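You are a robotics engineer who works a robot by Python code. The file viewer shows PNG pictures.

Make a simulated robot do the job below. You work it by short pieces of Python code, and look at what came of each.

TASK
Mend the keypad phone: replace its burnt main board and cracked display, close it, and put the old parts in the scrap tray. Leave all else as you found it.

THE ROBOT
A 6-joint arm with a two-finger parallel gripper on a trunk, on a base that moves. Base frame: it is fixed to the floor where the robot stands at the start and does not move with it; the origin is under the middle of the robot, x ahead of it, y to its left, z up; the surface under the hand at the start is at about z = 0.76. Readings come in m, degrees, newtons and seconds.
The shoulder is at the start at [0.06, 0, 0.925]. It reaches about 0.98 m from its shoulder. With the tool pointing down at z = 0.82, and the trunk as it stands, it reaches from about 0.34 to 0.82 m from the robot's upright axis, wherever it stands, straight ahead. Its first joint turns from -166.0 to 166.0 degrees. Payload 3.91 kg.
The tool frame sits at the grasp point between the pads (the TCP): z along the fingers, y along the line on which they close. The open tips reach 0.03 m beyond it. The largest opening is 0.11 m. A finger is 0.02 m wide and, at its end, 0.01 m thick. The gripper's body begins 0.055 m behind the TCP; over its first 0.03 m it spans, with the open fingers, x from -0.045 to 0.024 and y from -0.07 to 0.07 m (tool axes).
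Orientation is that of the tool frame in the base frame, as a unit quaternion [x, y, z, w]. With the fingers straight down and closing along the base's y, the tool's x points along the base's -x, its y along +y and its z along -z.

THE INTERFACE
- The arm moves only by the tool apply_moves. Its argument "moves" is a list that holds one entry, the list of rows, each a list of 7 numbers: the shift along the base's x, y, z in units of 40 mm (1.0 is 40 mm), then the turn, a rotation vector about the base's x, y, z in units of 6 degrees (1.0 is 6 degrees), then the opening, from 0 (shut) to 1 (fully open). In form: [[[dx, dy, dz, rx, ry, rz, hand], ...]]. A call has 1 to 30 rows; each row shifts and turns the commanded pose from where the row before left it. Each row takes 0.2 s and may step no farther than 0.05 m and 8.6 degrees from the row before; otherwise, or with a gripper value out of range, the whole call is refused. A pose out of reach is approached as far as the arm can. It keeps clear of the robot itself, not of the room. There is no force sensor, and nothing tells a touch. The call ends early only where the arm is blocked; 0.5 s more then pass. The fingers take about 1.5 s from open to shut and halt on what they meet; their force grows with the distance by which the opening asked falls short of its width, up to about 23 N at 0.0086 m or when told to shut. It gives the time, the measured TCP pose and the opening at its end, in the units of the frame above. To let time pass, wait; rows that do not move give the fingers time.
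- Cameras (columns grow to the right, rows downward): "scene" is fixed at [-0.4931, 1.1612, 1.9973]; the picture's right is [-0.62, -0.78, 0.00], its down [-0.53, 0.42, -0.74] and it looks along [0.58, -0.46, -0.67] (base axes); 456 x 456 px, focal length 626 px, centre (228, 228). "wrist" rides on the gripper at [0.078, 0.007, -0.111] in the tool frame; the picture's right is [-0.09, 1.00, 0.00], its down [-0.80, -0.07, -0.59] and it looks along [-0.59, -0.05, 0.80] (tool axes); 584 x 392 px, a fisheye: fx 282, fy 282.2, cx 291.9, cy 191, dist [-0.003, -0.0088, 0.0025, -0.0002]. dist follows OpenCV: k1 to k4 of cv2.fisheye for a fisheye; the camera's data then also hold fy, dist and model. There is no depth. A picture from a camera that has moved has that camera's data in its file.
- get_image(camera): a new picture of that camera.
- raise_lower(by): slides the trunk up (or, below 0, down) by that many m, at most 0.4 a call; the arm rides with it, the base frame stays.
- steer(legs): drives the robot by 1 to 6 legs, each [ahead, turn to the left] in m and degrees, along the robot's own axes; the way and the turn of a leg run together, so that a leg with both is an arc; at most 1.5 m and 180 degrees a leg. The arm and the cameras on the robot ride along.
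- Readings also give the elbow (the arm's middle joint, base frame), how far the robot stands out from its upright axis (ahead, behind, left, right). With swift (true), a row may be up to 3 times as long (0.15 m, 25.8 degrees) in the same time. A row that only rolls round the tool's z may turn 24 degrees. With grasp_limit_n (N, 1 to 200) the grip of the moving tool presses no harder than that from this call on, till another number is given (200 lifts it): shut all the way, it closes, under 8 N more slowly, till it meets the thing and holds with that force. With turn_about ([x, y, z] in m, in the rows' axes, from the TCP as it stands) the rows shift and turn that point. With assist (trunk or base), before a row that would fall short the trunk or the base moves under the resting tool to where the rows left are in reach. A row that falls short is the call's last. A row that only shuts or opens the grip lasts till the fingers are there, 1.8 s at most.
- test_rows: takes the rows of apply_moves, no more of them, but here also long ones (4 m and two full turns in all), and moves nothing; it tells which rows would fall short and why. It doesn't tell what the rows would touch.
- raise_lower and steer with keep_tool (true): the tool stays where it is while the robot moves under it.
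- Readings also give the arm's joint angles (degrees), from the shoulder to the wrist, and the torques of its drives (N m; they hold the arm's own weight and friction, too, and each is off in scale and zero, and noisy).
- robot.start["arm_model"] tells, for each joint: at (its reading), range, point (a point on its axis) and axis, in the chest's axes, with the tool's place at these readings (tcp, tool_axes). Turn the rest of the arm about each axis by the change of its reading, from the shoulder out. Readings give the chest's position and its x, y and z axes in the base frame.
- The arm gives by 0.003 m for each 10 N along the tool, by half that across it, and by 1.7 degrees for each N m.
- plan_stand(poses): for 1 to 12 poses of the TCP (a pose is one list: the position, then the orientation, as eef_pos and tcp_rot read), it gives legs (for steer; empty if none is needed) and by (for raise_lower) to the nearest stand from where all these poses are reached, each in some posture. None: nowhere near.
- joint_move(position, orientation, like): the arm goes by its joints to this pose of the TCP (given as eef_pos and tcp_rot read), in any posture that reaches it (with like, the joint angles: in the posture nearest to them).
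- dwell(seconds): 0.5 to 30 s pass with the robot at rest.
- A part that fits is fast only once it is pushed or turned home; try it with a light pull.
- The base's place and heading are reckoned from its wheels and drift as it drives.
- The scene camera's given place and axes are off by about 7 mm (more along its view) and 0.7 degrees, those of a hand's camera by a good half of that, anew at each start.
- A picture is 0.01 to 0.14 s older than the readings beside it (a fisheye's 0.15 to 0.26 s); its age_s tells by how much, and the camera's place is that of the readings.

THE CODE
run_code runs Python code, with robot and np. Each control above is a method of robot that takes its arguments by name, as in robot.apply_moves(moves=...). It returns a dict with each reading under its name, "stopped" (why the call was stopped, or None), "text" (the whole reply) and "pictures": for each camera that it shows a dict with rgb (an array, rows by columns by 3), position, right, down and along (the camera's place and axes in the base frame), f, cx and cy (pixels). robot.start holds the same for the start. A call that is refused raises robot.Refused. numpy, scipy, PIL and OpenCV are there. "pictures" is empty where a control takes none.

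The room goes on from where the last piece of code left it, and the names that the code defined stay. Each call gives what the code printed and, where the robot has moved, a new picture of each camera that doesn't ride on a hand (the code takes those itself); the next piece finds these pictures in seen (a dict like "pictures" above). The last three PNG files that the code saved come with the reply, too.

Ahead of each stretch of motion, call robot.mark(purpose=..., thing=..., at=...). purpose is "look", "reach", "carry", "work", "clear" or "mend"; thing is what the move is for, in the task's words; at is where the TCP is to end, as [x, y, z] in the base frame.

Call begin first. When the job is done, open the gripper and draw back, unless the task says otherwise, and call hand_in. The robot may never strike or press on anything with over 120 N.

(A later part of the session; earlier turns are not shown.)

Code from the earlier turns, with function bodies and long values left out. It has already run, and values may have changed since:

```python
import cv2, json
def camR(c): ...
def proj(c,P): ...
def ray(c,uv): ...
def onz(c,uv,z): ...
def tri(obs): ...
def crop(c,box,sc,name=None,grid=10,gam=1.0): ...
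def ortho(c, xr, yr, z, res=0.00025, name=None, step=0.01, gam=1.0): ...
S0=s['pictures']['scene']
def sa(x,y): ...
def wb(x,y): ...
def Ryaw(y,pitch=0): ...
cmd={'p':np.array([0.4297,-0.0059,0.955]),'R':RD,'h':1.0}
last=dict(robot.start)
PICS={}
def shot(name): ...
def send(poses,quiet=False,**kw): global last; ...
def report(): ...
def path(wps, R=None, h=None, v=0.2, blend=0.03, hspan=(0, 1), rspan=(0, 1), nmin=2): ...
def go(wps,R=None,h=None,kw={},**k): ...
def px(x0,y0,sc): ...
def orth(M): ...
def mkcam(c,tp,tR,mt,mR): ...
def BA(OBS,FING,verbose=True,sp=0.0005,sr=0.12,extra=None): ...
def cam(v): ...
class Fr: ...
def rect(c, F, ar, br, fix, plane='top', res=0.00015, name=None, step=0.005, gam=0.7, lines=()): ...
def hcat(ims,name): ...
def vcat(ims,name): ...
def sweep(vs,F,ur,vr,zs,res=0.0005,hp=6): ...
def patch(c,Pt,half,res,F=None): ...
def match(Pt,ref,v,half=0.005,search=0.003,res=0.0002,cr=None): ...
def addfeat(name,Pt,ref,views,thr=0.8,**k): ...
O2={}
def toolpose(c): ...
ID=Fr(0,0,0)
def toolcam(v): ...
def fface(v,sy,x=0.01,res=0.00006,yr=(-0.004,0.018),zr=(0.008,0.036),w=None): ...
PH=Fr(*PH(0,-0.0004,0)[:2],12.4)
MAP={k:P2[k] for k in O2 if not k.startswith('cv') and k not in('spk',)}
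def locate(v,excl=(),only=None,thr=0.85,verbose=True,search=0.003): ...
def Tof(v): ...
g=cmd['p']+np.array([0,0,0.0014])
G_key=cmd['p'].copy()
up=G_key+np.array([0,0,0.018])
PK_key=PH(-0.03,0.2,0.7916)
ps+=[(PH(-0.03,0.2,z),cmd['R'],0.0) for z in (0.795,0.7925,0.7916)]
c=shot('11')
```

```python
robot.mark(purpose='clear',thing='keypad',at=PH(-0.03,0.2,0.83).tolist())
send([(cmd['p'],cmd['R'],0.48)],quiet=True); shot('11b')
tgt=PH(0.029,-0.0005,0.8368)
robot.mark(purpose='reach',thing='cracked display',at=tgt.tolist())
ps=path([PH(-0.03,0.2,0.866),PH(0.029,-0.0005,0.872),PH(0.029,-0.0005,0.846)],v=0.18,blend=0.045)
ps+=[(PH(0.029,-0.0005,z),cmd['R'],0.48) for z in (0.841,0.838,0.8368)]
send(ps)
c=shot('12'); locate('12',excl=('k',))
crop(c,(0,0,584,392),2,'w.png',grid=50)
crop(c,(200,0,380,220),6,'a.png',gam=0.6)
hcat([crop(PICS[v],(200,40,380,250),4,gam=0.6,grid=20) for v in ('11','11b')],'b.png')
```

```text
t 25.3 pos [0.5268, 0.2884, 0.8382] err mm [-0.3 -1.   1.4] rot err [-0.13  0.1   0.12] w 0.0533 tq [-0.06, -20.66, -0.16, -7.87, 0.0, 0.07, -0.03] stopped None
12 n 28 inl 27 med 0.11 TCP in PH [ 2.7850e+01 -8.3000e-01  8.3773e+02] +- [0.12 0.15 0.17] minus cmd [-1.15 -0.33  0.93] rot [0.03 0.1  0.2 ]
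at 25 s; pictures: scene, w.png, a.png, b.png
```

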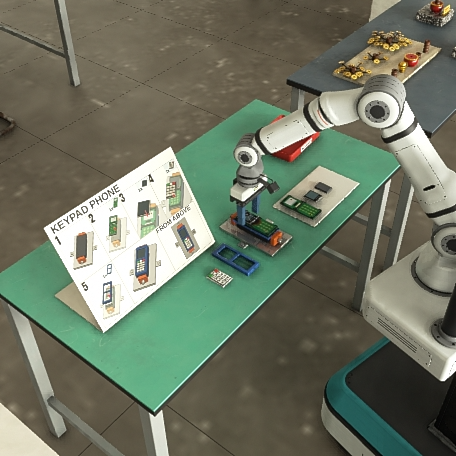

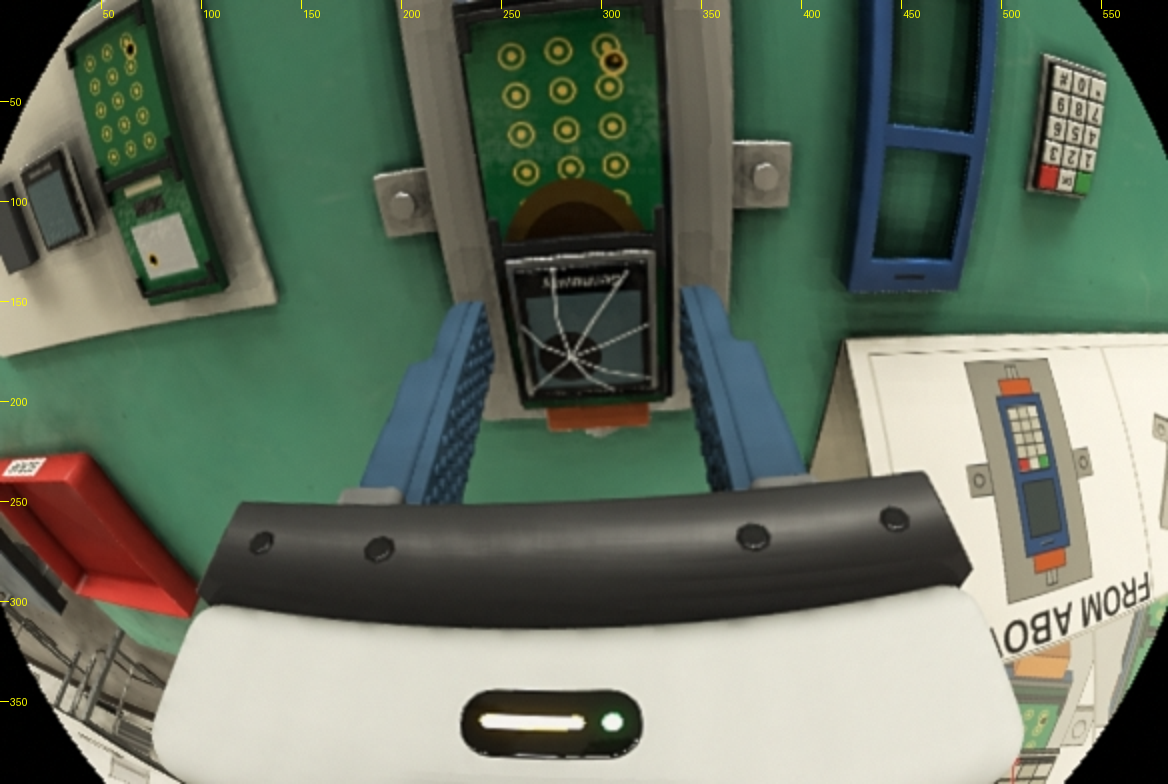

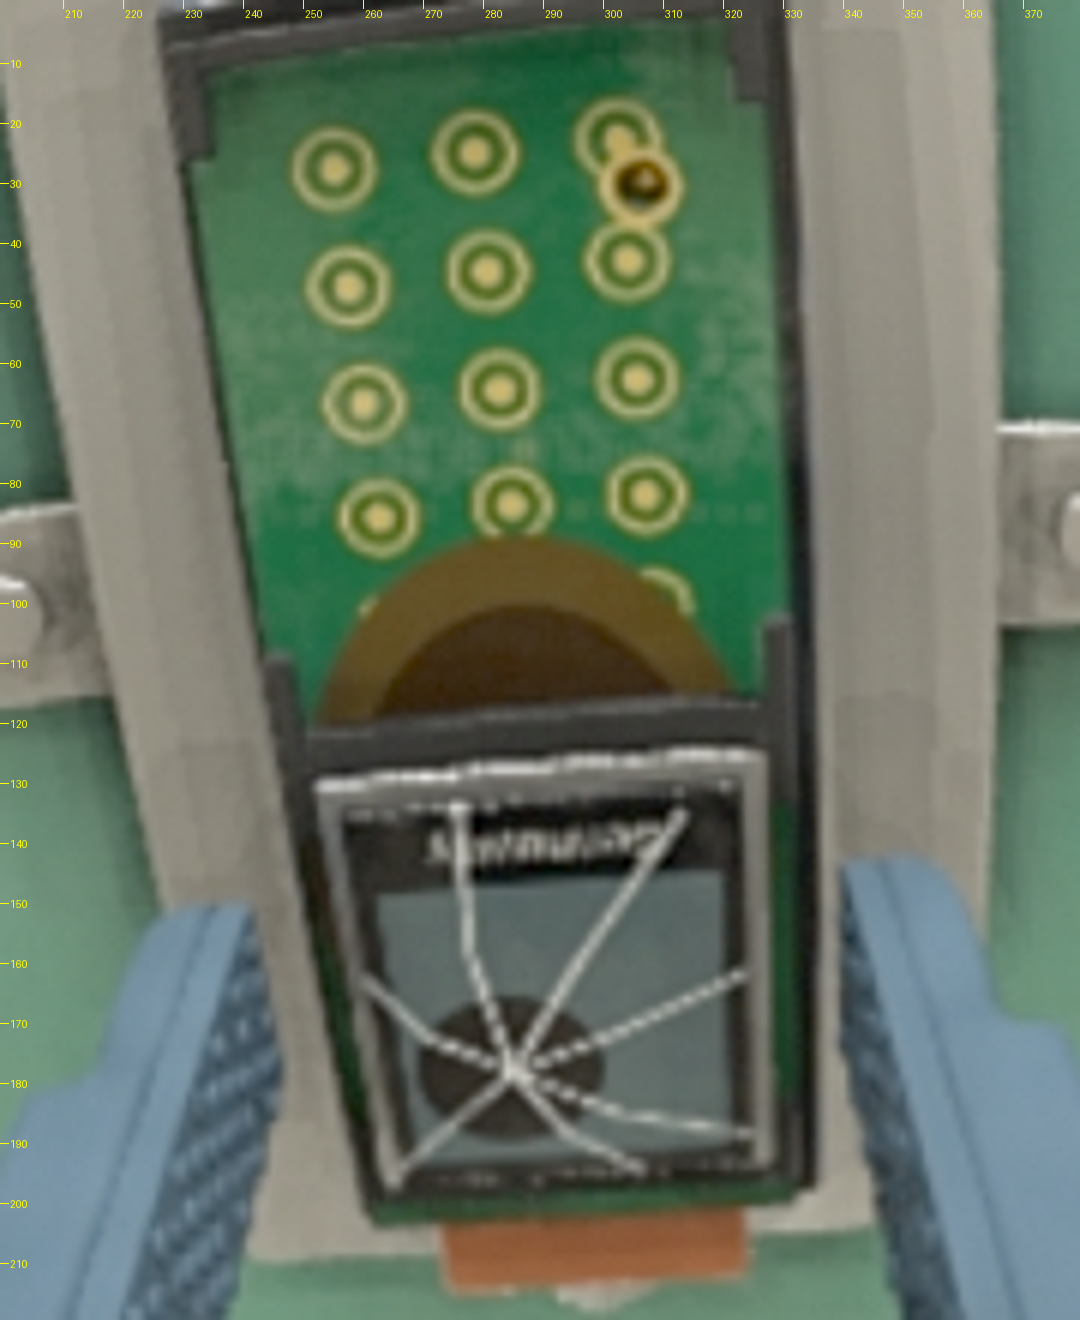

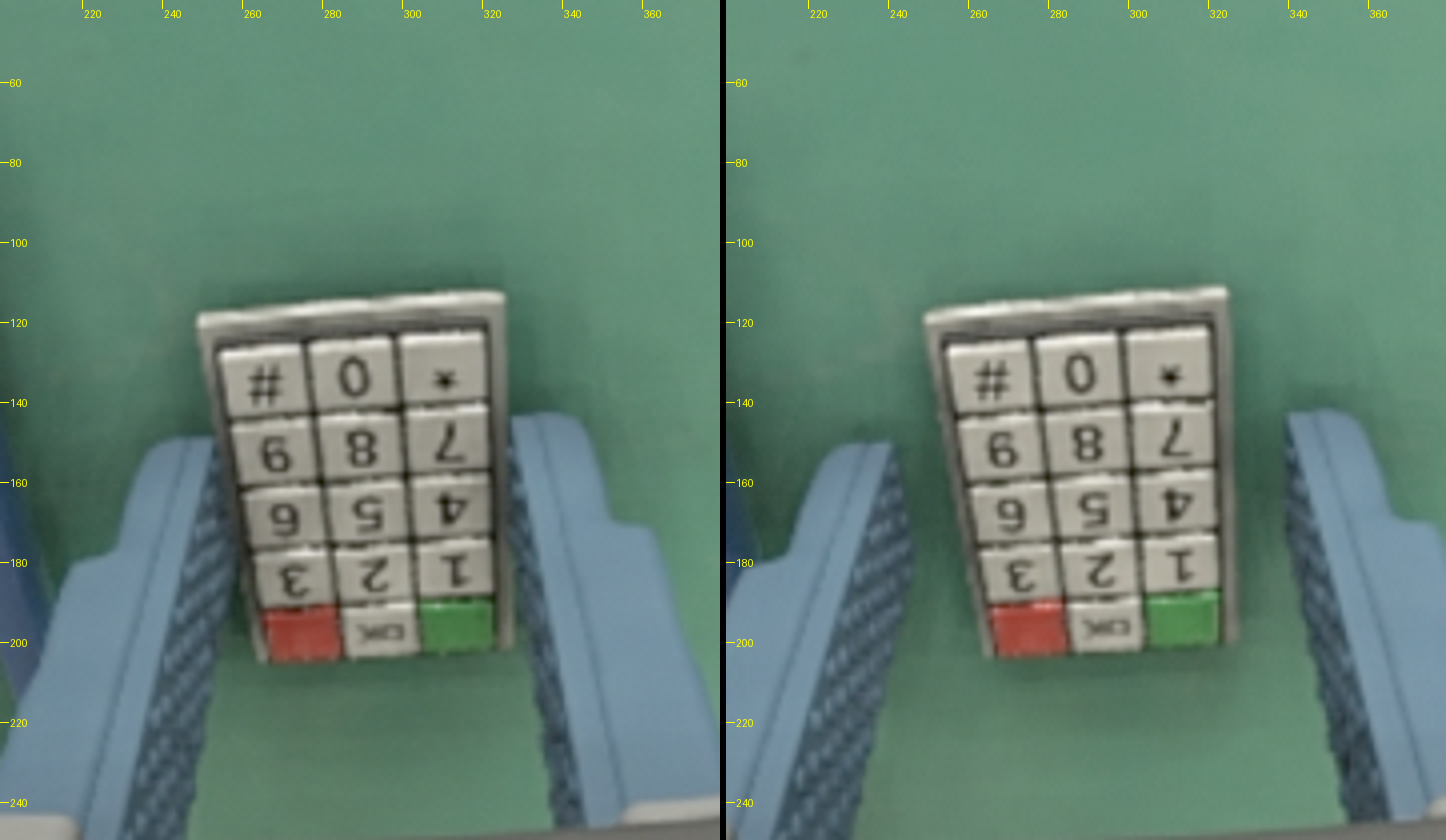

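```python
c=shot('12b'); locate('12b',excl=('k',))
hcat([rect(cam('12b'),PH,(-0.062,0.065),(-0.03,0.03),z,res=0.0001,gam=0.55) for z in (0.8065,0.8092)],'a.png')
def ringfit(c,Pt,F=None,half=0.0042):
    # centre of a point-symmetric mark on a level plane
    F=PH if F is None else F
    for _ in range(2):
        I=patch(c,Pt,half+0.002,0.0001,F); g=I[...,0]; g=cv2.GaussianBlur(g,(0,0),1.5)
        T=g[20:-20,20:-20][::-1,::-1].copy()
        r=cv2.matchTemplate(g,T,cv2.TM_CCOEFF_NORMED); i,j=np.unravel_index(r.argmax(),r.shape)
        if min(i,j)==0 or max(i,j)>=r.shape[0]-1: return Pt,0
        di=0.5*(r[i-1,j]-r[i+1,j])/(r[i-1,j]-2*r[i,j]+r[i+1,j]); dj=0.5*(r[i,j-1]-r[i,j+1])/(r[i,j-1]-2*r[i,j]+r[i,j+1])
        n=(r.shape[0]-1)/2
        Pt=Pt+F.R@np.array([-(i+di-n),-(j+dj-n),0])*0.00005
    return Pt,r.max()
oldpads={}
for i,(row) in enumerate([[(379,517),(512,503),(646,495)],[(364,403),(499,389),(637,379)],[(348,287),(487,271),(627,262)],[(334,169),(475,152),None]]):
    for j,p in enumerate(row):
        if p is None: continue
        uv=px(200,0,6)(*p); Q,sc=ringfit(cam('12b'),onz(cam('12b'),uv,0.8065)); oldpads[(i+1,j)]=Q
        print(i+1,j,(PH.inv(Q)*1000).round(2),round(sc,2))
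print('hole',(PH.inv(onz(cam('12b'),px(200,0,6)(641,186),0.8065))*1000).round(2))
```

```text
12b n 28 inl 27 med 0.11 TCP in PH [ 2.7850e+01 -8.2000e-01  8.3774e+02] +- [0.12 0.16 0.17] minus cmd [-1.15 -0.32  0.94] rot [0.03 0.1  0.2 ]
1 0 [-16.6  -11.55 806.5 ] 0.95
1 1 [-1.664e+01 -2.700e-01  8.065e+02] 0.85
1 2 [-16.65  11.03 806.5 ] 0.95
2 0 [-26.7 -11.6 806.5] 0.95
2 1 [-2.671e+01 -3.500e-01  8.065e+02] 0.95
2 2 [-26.77  10.98 806.5 ] 0.97
3 0 [-36.83 -11.65 806.5 ] 0.94
3 1 [-3.690e+01 -3.500e-01  8.065e+02] 0.98
3 2 [-37.01  10.96 806.5 ] 0.45
4 0 [-46.87 -11.67 806.5 ] 0.93
4 1 [-4.695e+01 -3.800e-01  8.065e+02] 0.97
hole [-43.11  12.39 806.5 ]
at 25 s; pictures: a.png
```

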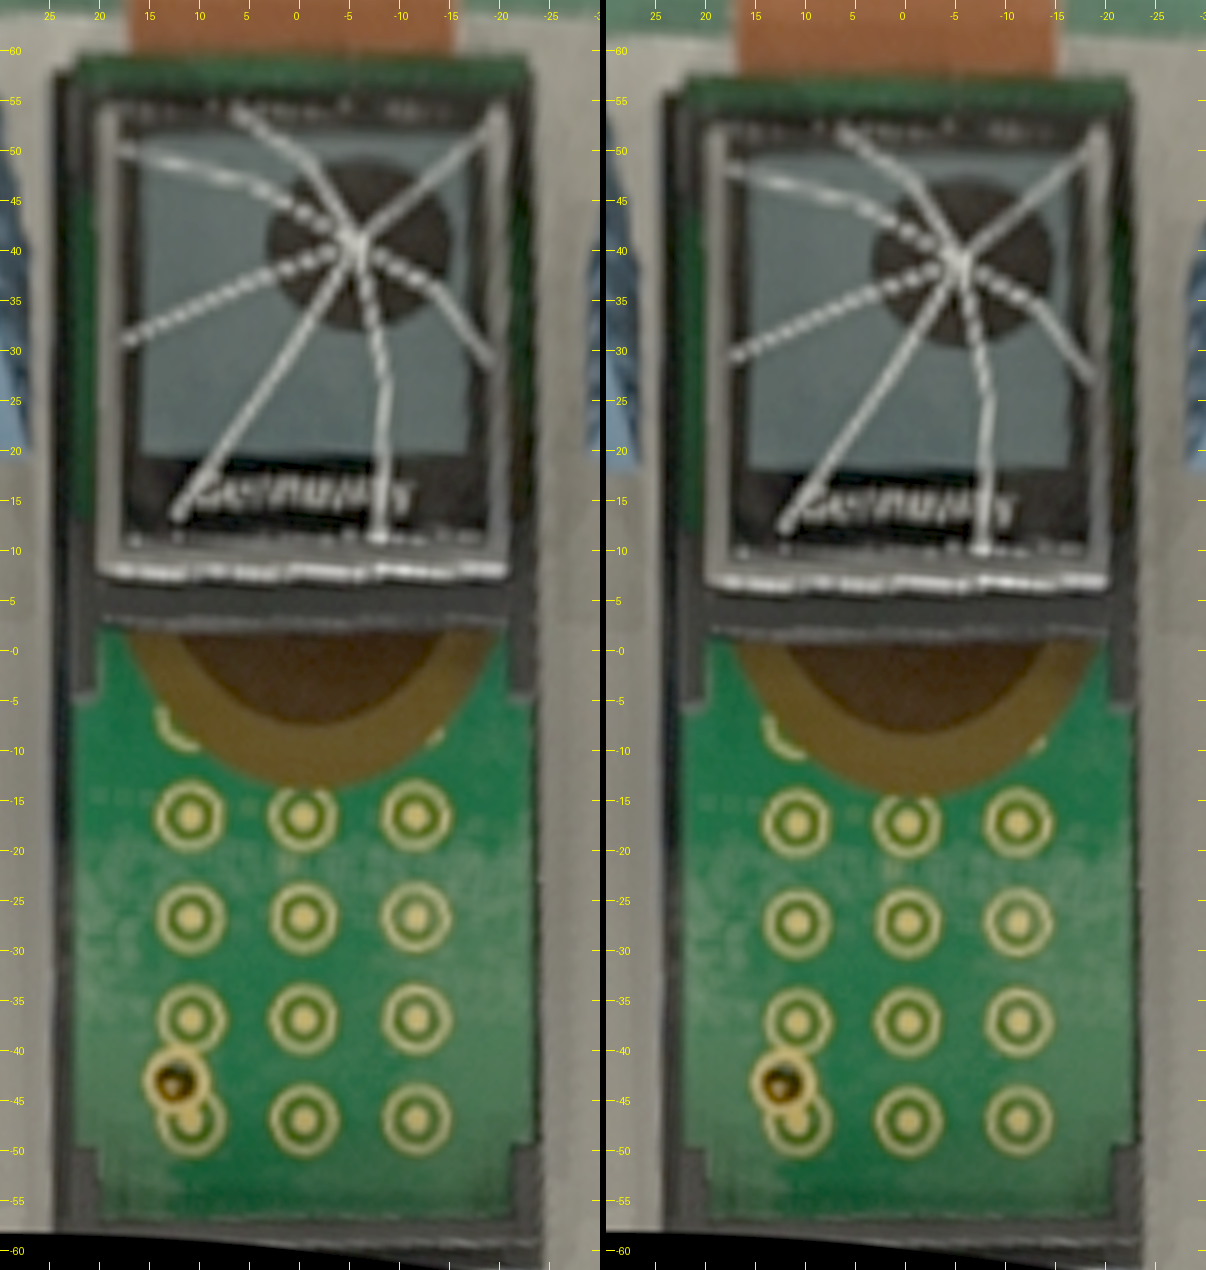

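```python
for (i,j),Q in oldpads.items():
    if (i,j)!=(3,2): MAP[f'ob{i}{j}']=Q; O2[f'ob{i}{j}']={'12b':tuple(proj(cam('12b'),Q))}
g=cmd['p']+PH.R@np.array([0.0015,0.0005,-0.0005])
robot.mark(purpose='reach',thing='cracked display',at=g.tolist())
send([(g,cmd['R'],0.46),(g,cmd['R'],0.45),(g,cmd['R'],0.0)],grasp_limit_n=200)
c=shot('13'); locate('13',excl=('k',))
crop(c,(200,40,380,220),6,'a.png',gam=0.6)
```

```text
t 26.5 pos [0.528, 0.29, 0.8372] err mm [-0.5 -0.3  0.9] rot err [-0.13  0.1   0.12] w 0.0389 tq [-0.54, -20.47, -0.07, -8.08, -0.07, 0.15, 0.01] stopped None
13 n 38 inl 37 med 0.1 TCP in PH [ 2.9570e+01 -3.8000e-01  8.3658e+02] +- [0.04 0.03 0.12] minus cmd [-0.93 -0.38  0.28] rot [0.15 0.14 0.18]
at 27 s; pictures: scene, a.png
```

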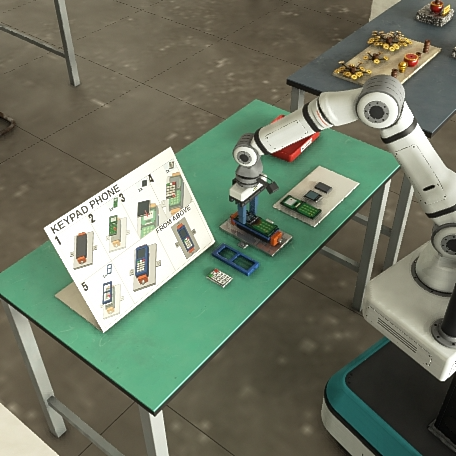

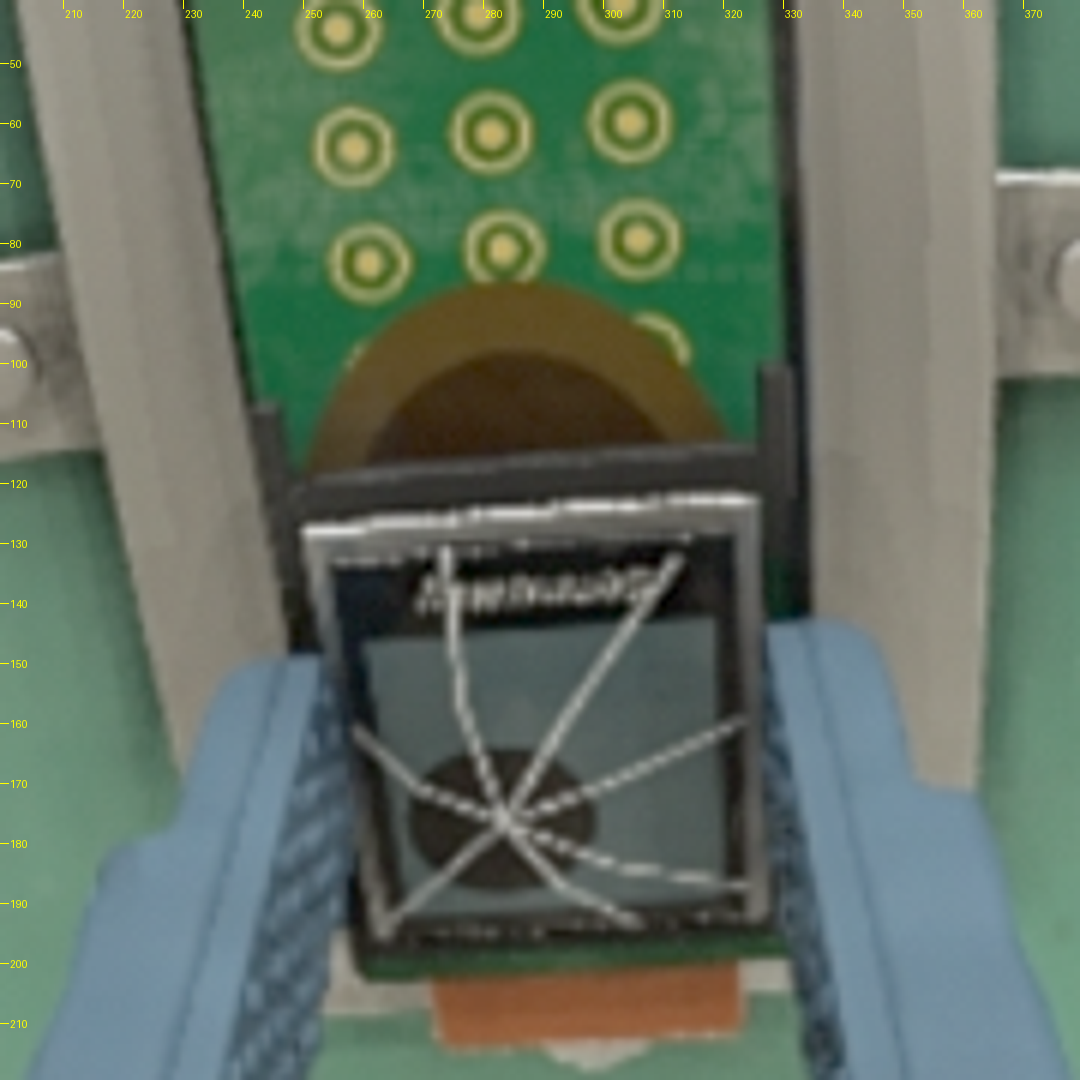

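```python
G_disp=cmd['p'].copy()
up=G_disp+np.array([0,0,0.02])
robot.mark(purpose='work',thing='pull the cracked display out',at=up.tolist())
go([up],v=0.025)
c=shot('14'); locate('14',excl=('k','crack'))
hcat([crop(PICS[v],(200,0,380,230),4,gam=0.6,grid=20) for v in ('13','14')],'a.png')
hcat([rect(cam(v),ID,(0.64,0.96),(-0.30,0.05),0.785,res=0.0007,step=0.05,gam=0.7) for v in ('1','6','14')],'b.png')
crop(S0,(240,105,330,170),10,'c.png',gam=0.7)
```

```text
t 28.2 pos [0.5271, 0.2904, 0.857] err mm [-1.4  0.1  0.7] rot err [-0.13  0.1   0.12] w 0.0389 tq [-0.3, -20.93, -0.02, -8.44, -0.03, 0.21, 0.01] stopped None
14 n 39 inl 38 med 0.13 TCP in PH [ 2.9280e+01 -3.3000e-01  8.5618e+02] +- [0.06 0.05 0.15] minus cmd [-1.22 -0.33 -0.12] rot [0.05 0.14 0.15]
at 28 s; pictures: scene, a.png, b.png, c.png
```

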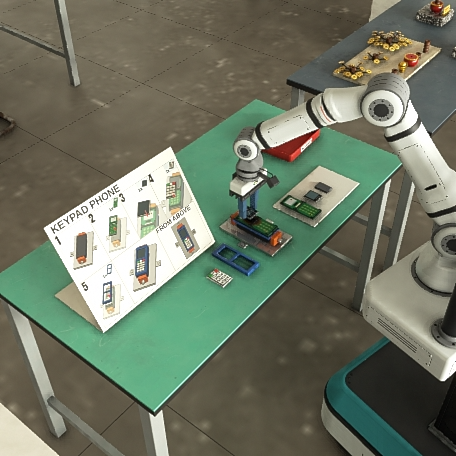

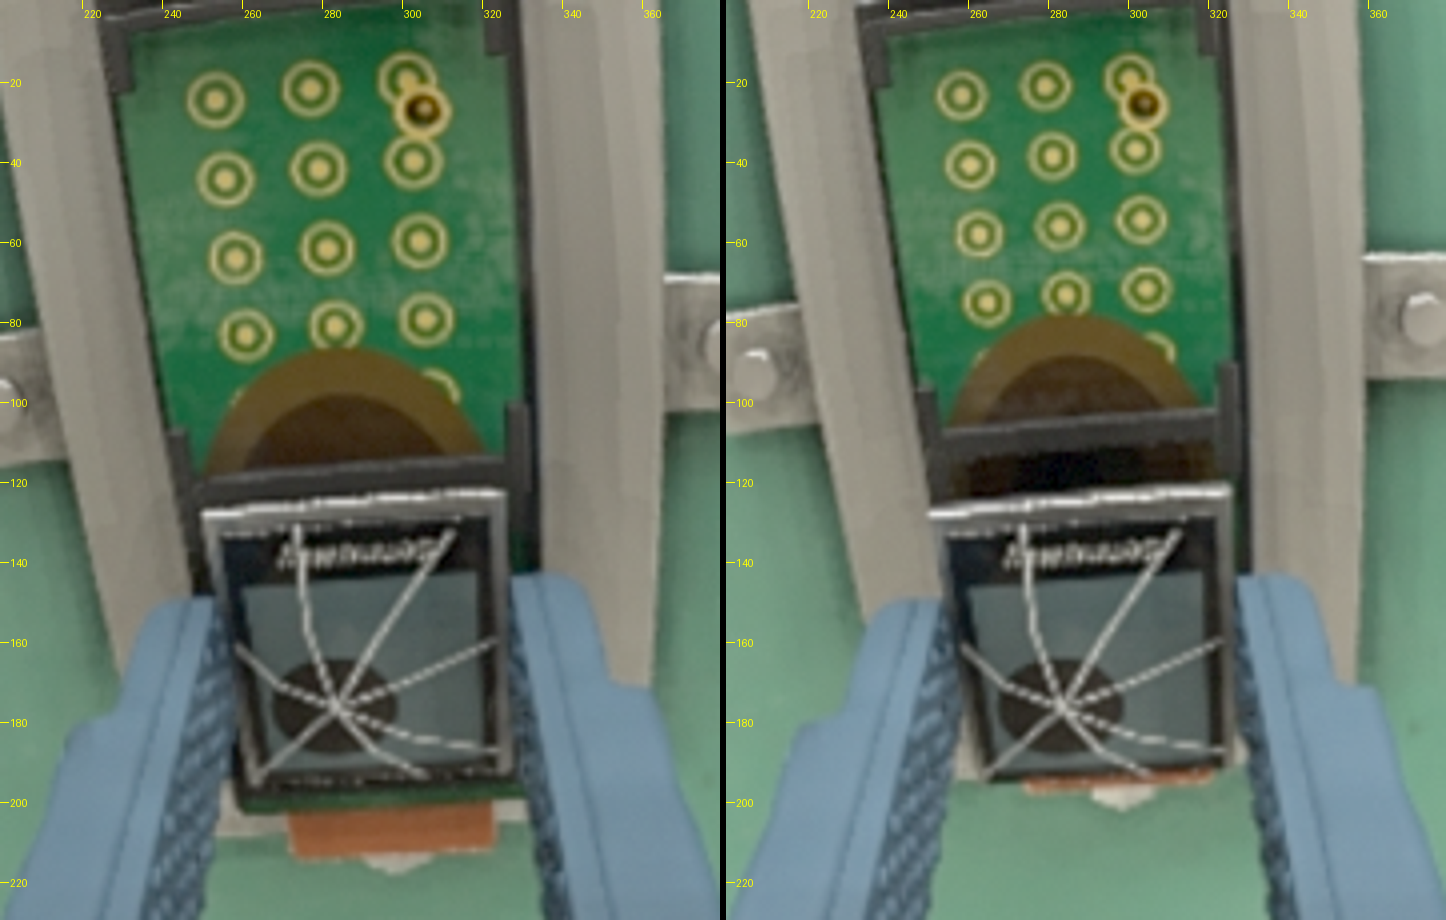

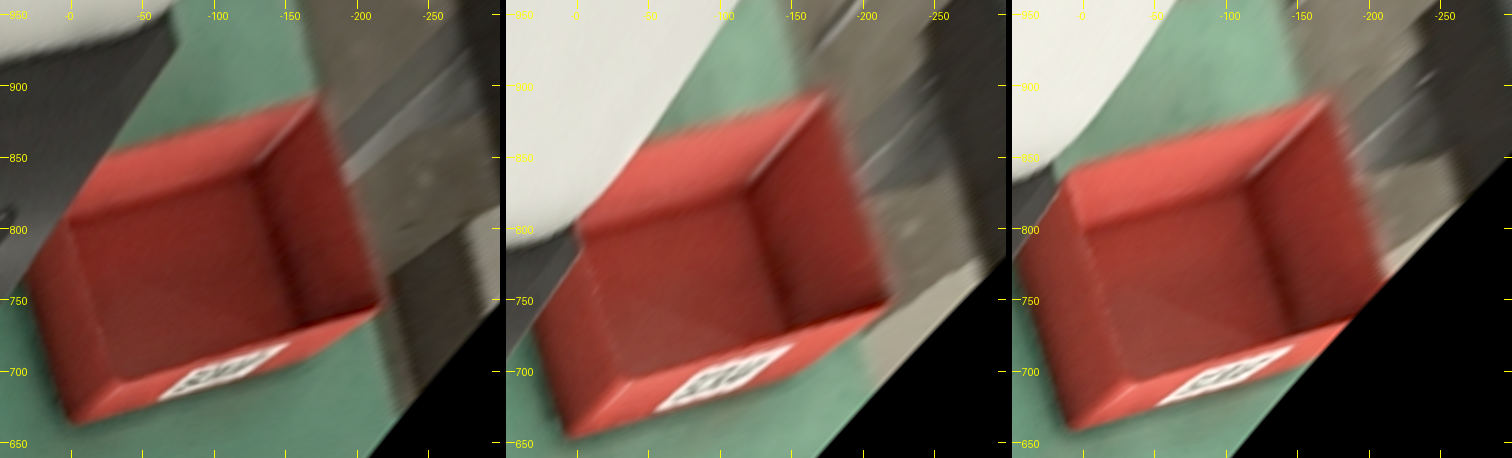

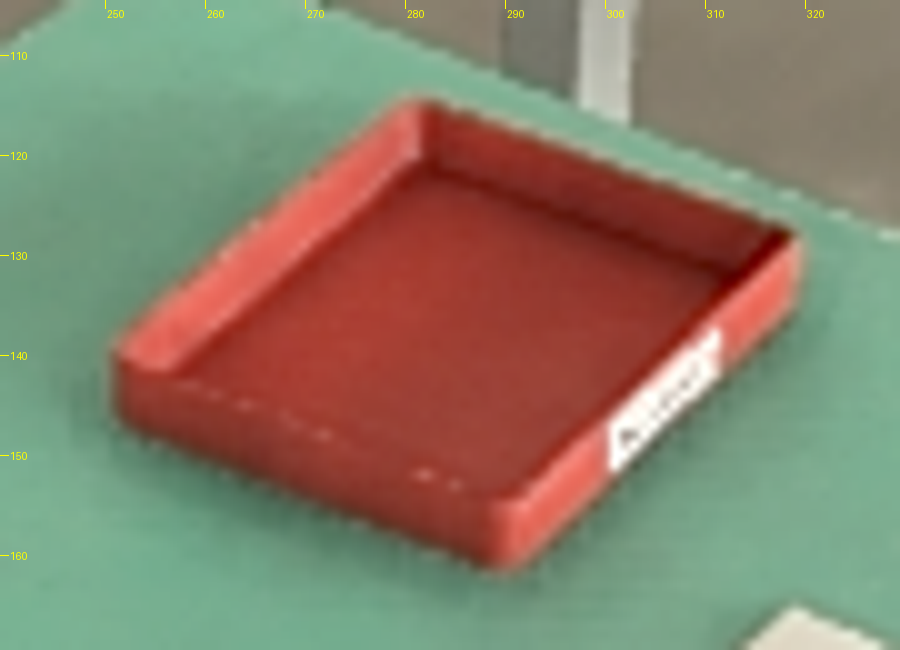

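```python
TR=Fr(0.792,-0.103,16.3)
tgt=TR(-0.03,-0.04,0.795)
ps=path([cmd['p']+np.array([0.005,-0.01,0.016]),TR(-0.03,-0.04,0.872),TR(-0.03,-0.04,0.803)],v=0.22,blend=0.05)
ps+=[(TR(-0.03,-0.04,z),cmd['R'],0.0) for z in (0.798,0.796,0.795)]
def rows_of(poses):
    rows=[];p=cmd['p'];R=cmd['R']
    for (P_,Q,h) in poses:
        rows.append([float(x) for x in [*((P_-p)/0.04),*(np.degrees((Q*R.inv()).as_rotvec())/6),h]]);p=P_;R=Q
    return rows
t=robot.test_rows(moves=[rows_of(ps)]); print(len(ps),t['text'])
```

```text
21 every row is in reach
at 28 s; pictures: scene
```

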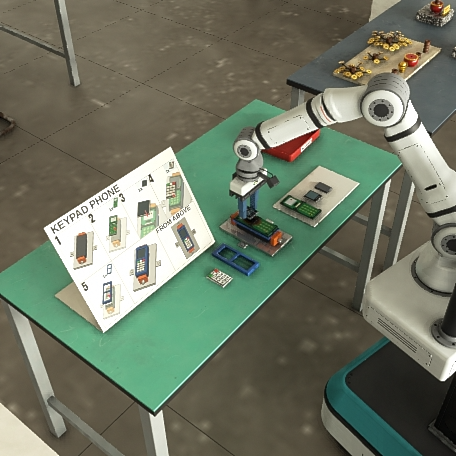

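```python
robot.mark(purpose='carry',thing='cracked display to the scrap tray',at=tgt.tolist())
send(ps)
c=shot('15')
crop(c,(0,0,584,392),2,'w.png',grid=50)
print(last['text'])
```

```text
t 32.6 pos [0.7749, -0.1496, 0.7948] err mm [ 0.5  0.2 -0.2] rot err [-0.14  0.22  0.  ] w 0.0389 tq [-0.23, -29.33, -0.11, -8.98, -0.02, 0.05, -0.02] stopped None
time_s: 32.6
eef_pos: [0.7749, -0.1496, 0.7948]
tcp_rot: [-0.108, 0.994, -0.001, -0.002]
width: 0.0389
joint angles: [11.7, 61.0, 0.0, 48.1, -0.2, 71.0, -24.2]
joint torques: [-0.23, -29.33, -0.11, -8.98, -0.02, 0.05, -0.02]
elbow: [0.4206, -0.0753, 1.0885]
joints allow a turn about the tool's z of: [190.0, -140.0]
trunk travel left (down, up): [-0.35, 0.26]
robot x, y, heading: [0.0006, 0.0009, 0.1]
stands out: [0.822, 0.26, 0.272, 0.263]
chest position: [0.0005, -0.0003, 0.9235]
chest axes: [[1.0, 0.0, -0.0004], [0.0, 1.0, 0.0], [0.0004, 0.0, 1.0]]
at 33 s; pictures: scene, w.png
```

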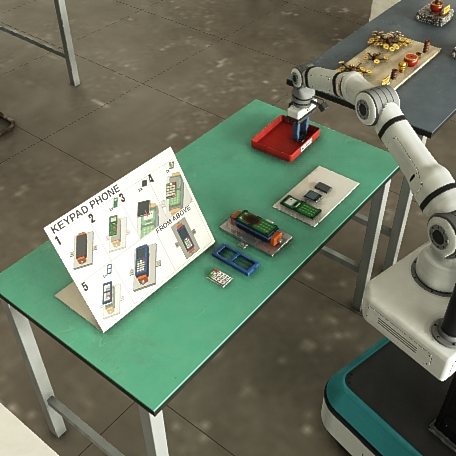

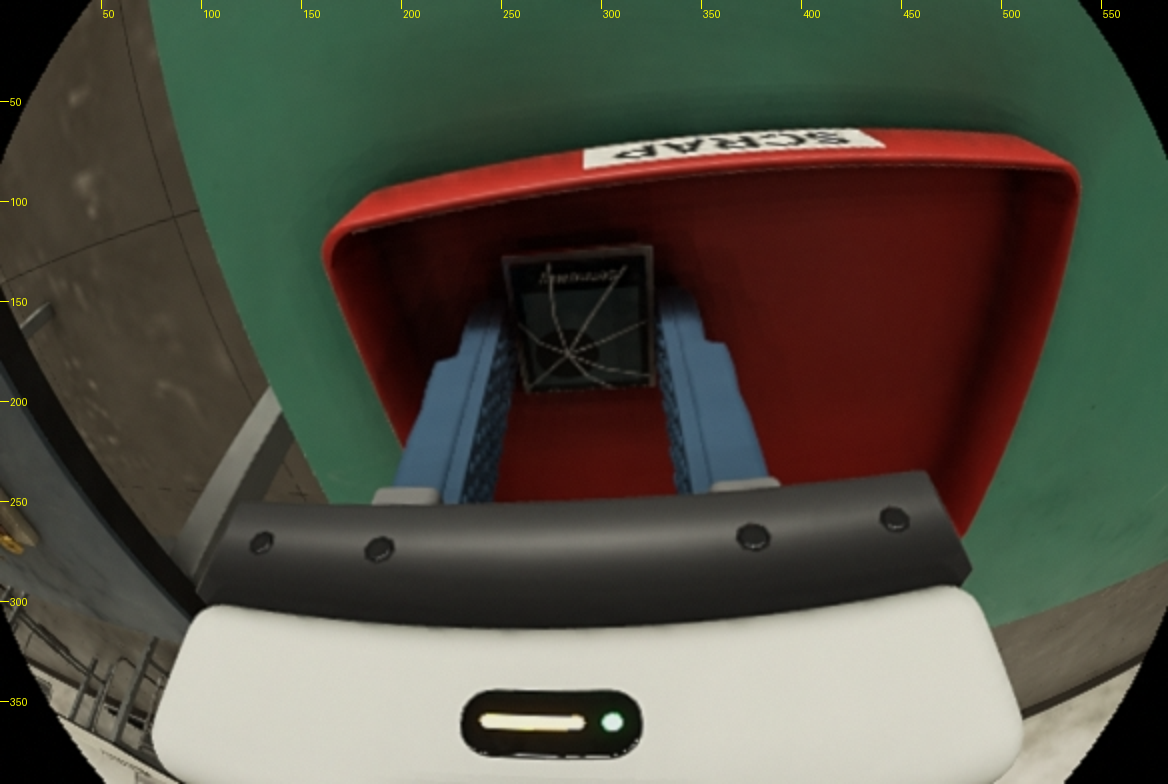

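```python
robot.mark(purpose='clear',thing='cracked display',at=TR(-0.03,-0.04,0.84).tolist())
send([(cmd['p'],cmd['R'],0.5)],quiet=True); shot('15b')
tgt=PH(0.0005,0,0.8315)
robot.mark(purpose='reach',thing='burnt main board',at=tgt.tolist())
ps=path([TR(-0.03,-0.04,0.872),PH(0.0005,0,0.876),PH(0.0005,0,0.842)],h=0.55,v=0.22,blend=0.045,hspan=(0.2,0.7))
ps+=[(PH(0.0005,0,z),cmd['R'],0.55) for z in (0.836,0.833,0.8315)]
send(ps)
c=shot('16'); locate('16',excl=('k','crack'))
crop(c,(200,20,380,250),6,'a.png',gam=0.6)
hcat([crop(PICS[v],(220,90,360,220),5,gam=0.5,grid=20) for v in ('15','15b')],'b.png')
rect(cam('16'),PH,(-0.068,0.068),(-0.035,0.035),0.8065,res=0.00011,gam=0.55,name='c.png')
```

```text
t 38.2 pos [0.499, 0.2856, 0.8315] err mm [-0.2  1.8  0. ] rot err [ 0.24 -0.09  0.23] w 0.0601 tq [-0.1, -19.33, -0.19, -8.02, -0.04, 0.14, -0.02] stopped None
16 n 40 inl 40 med 0.11 TCP in PH [-1.3000e-01 -3.1000e-01  8.3233e+02] +- [0.06 0.03 0.11] minus cmd [-0.63 -0.31  0.83] rot [ 0.23 -0.13  0.19]
at 38 s; pictures: scene, a.png, b.png, c.png
```

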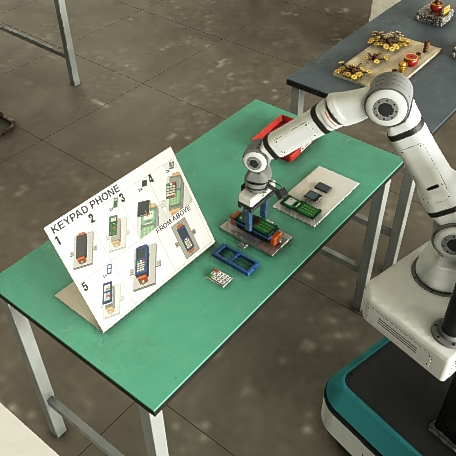

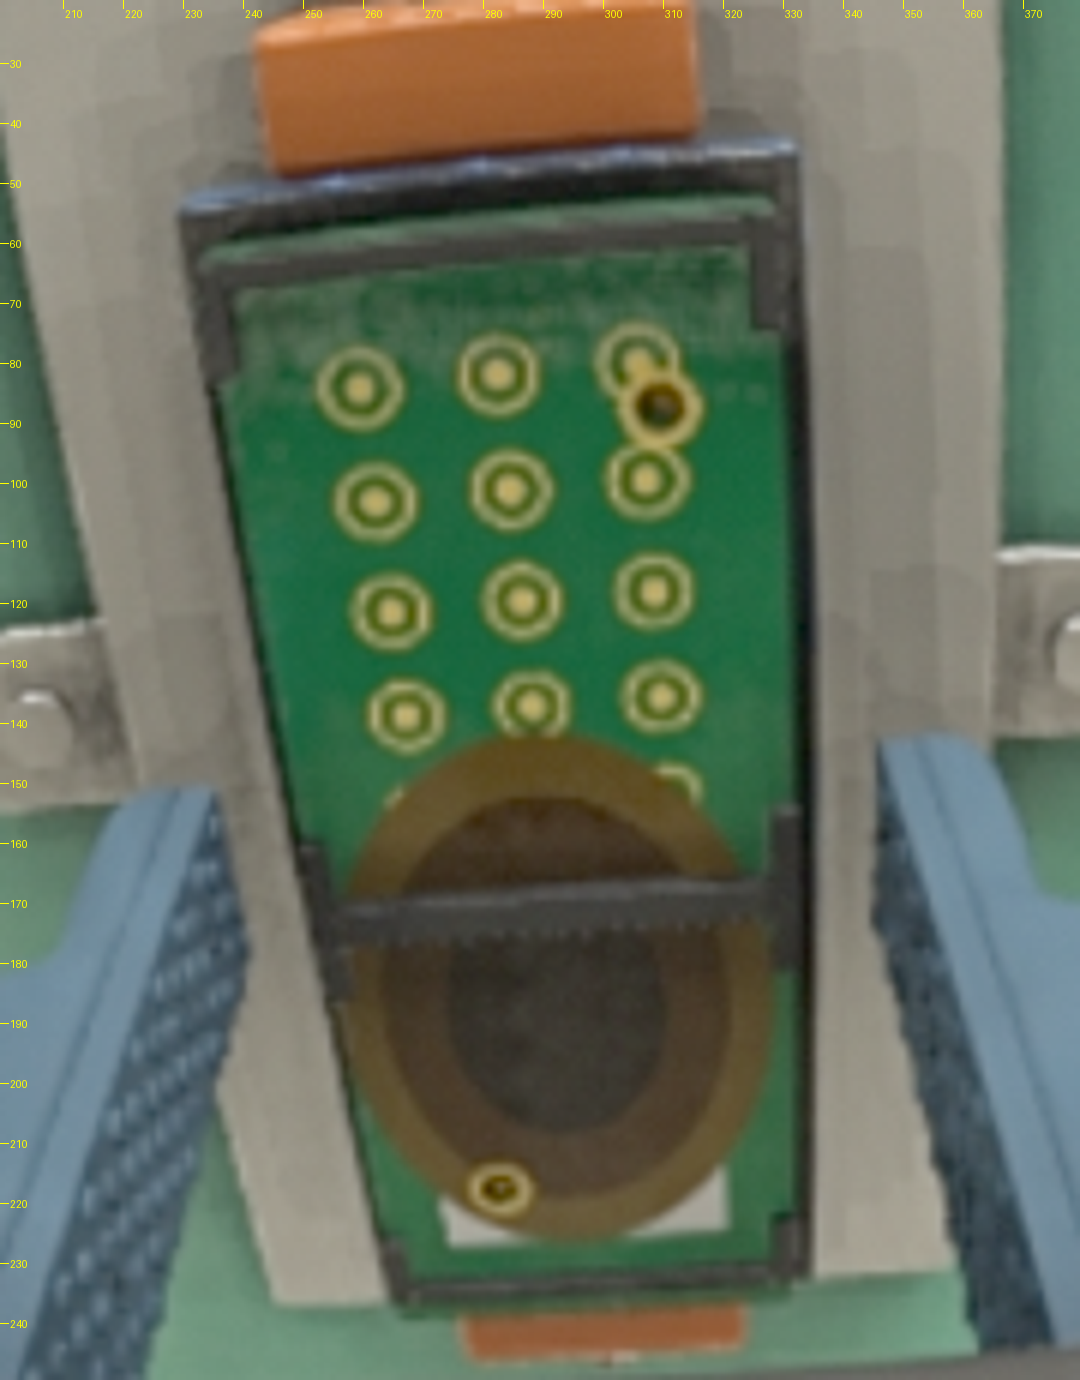

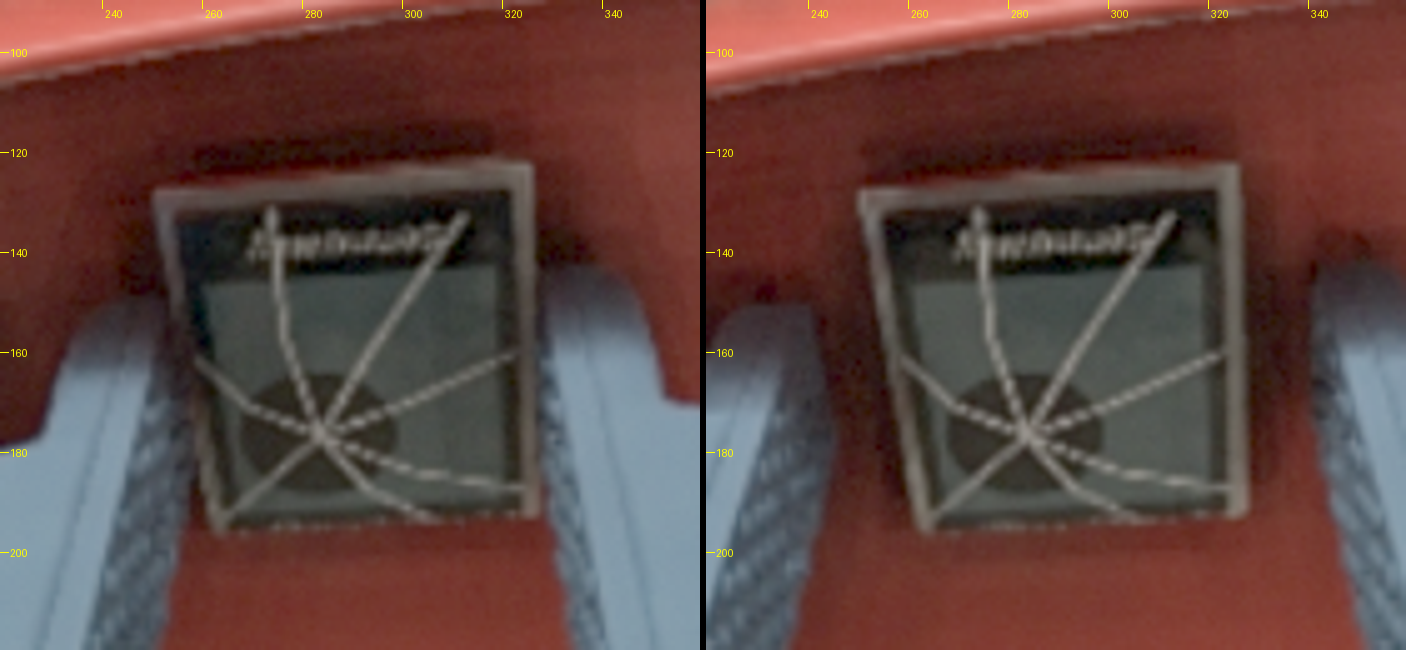

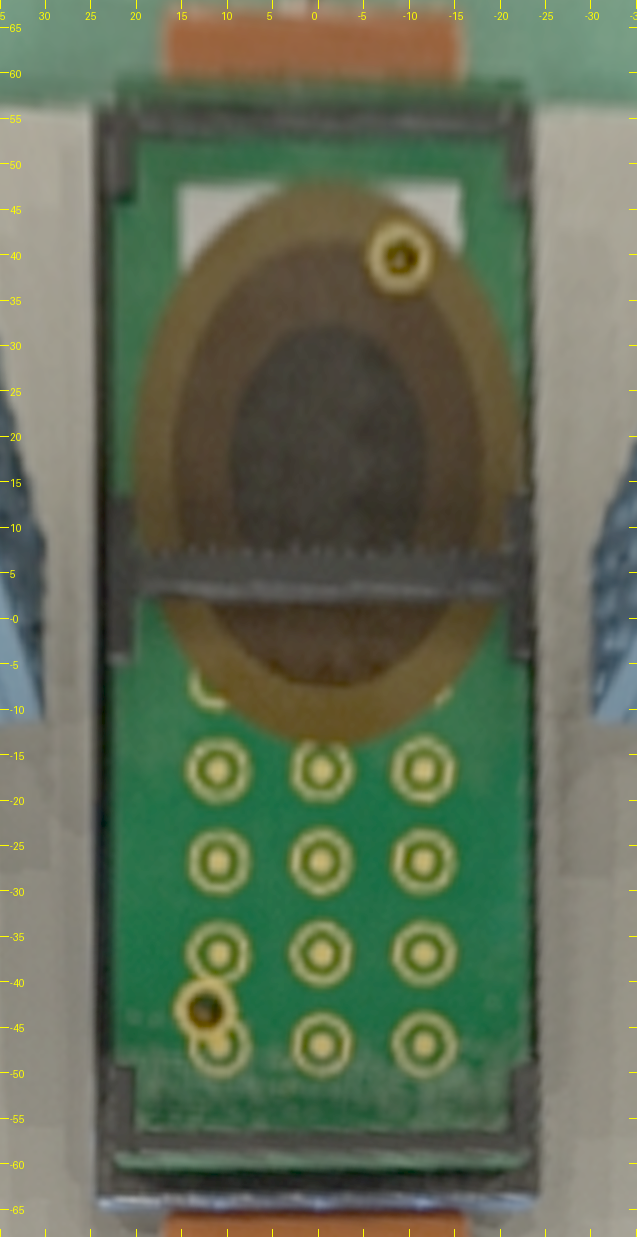

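```python
send([(cmd['p'],cmd['R'],0.0)])
c=shot('17'); locate('17',excl=('k','crack'))
G_board=cmd['p'].copy()
if 0.043<last['width']<0.048:
    up=G_board+np.array([0,0,0.022])
    robot.mark(purpose='work',thing='pull the burnt main board off',at=up.tolist())
    go([up],v=0.025)
    c=shot('18'); locate('18',excl=('k','crack','ob'))
    hcat([crop(PICS[v],(200,20,380,250),4,gam=0.6,grid=20) for v in ('17','18')],'a.png')
```

```text
t 39.4 pos [0.4991, 0.2856, 0.8313] err mm [-0.1  1.8 -0.2] rot err [ 0.24 -0.09  0.23] w 0.0454 tq [-0.31, -19.27, -0.05, -7.66, -0.05, 0.01, 0.0] stopped None
17 n 40 inl 38 med 0.13 TCP in PH [ 3.4000e-01 -4.5000e-01  8.3214e+02] +- [0.07 0.04 0.13] minus cmd [-0.16 -0.45  0.64] rot [ 0.34 -0.25  0.22]
t 40.8 pos [0.4982, 0.2845, 0.8528] err mm [-1.   0.7 -0.7] rot err [ 0.24 -0.09  0.23] w 0.0454 tq [-0.38, -19.9, -0.06, -8.35, -0.06, 0.16, 0.01] stopped None
18 n 27 inl 26 med 0.07 TCP in PH [4.7000e-01 5.0000e-01 8.5144e+02] +- [0.14 0.17 0.16] minus cmd [-0.03  0.5  -2.06] rot [ 0.05 -0.11  0.12]
at 41 s; pictures: scene, a.png
```

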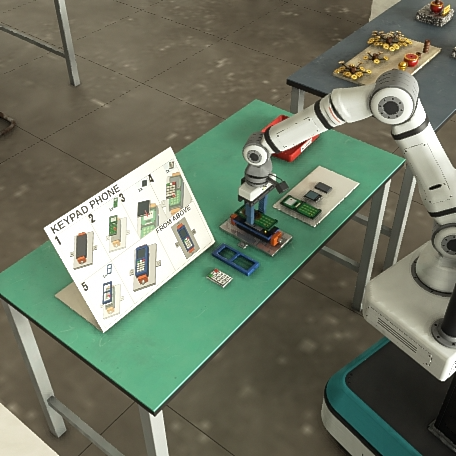

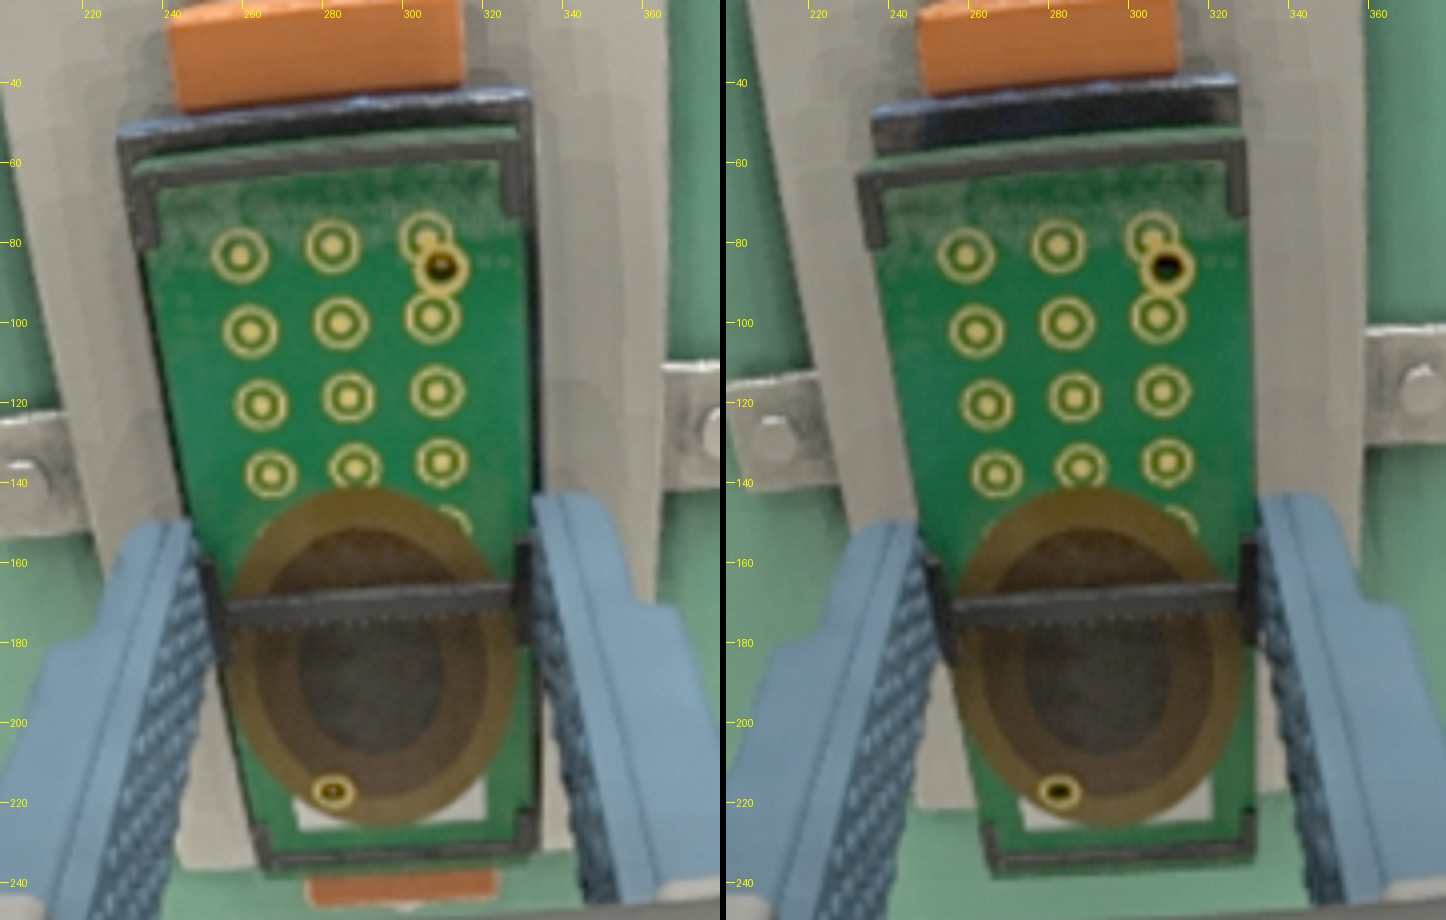

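```python
hcat([rect(cam('15b'),TR,(-0.11,0.10),(-0.12,0.12),0.787,res=0.0003,step=0.02,gam=0.6),rect(cam('15b'),TR,(-0.11,0.10),(-0.12,0.12),0.765,res=0.0003,step=0.02,gam=0.6)],'a.png')
print(robot.test_rows(moves=[rows_of([(TR(0,0.035,0.872),Ryaw(16.3),0),(TR(0,0.035,0.797),Ryaw(16.3),0)])])['text'])
```

```text
every row is in reach
at 41 s; pictures: scene, a.png
```

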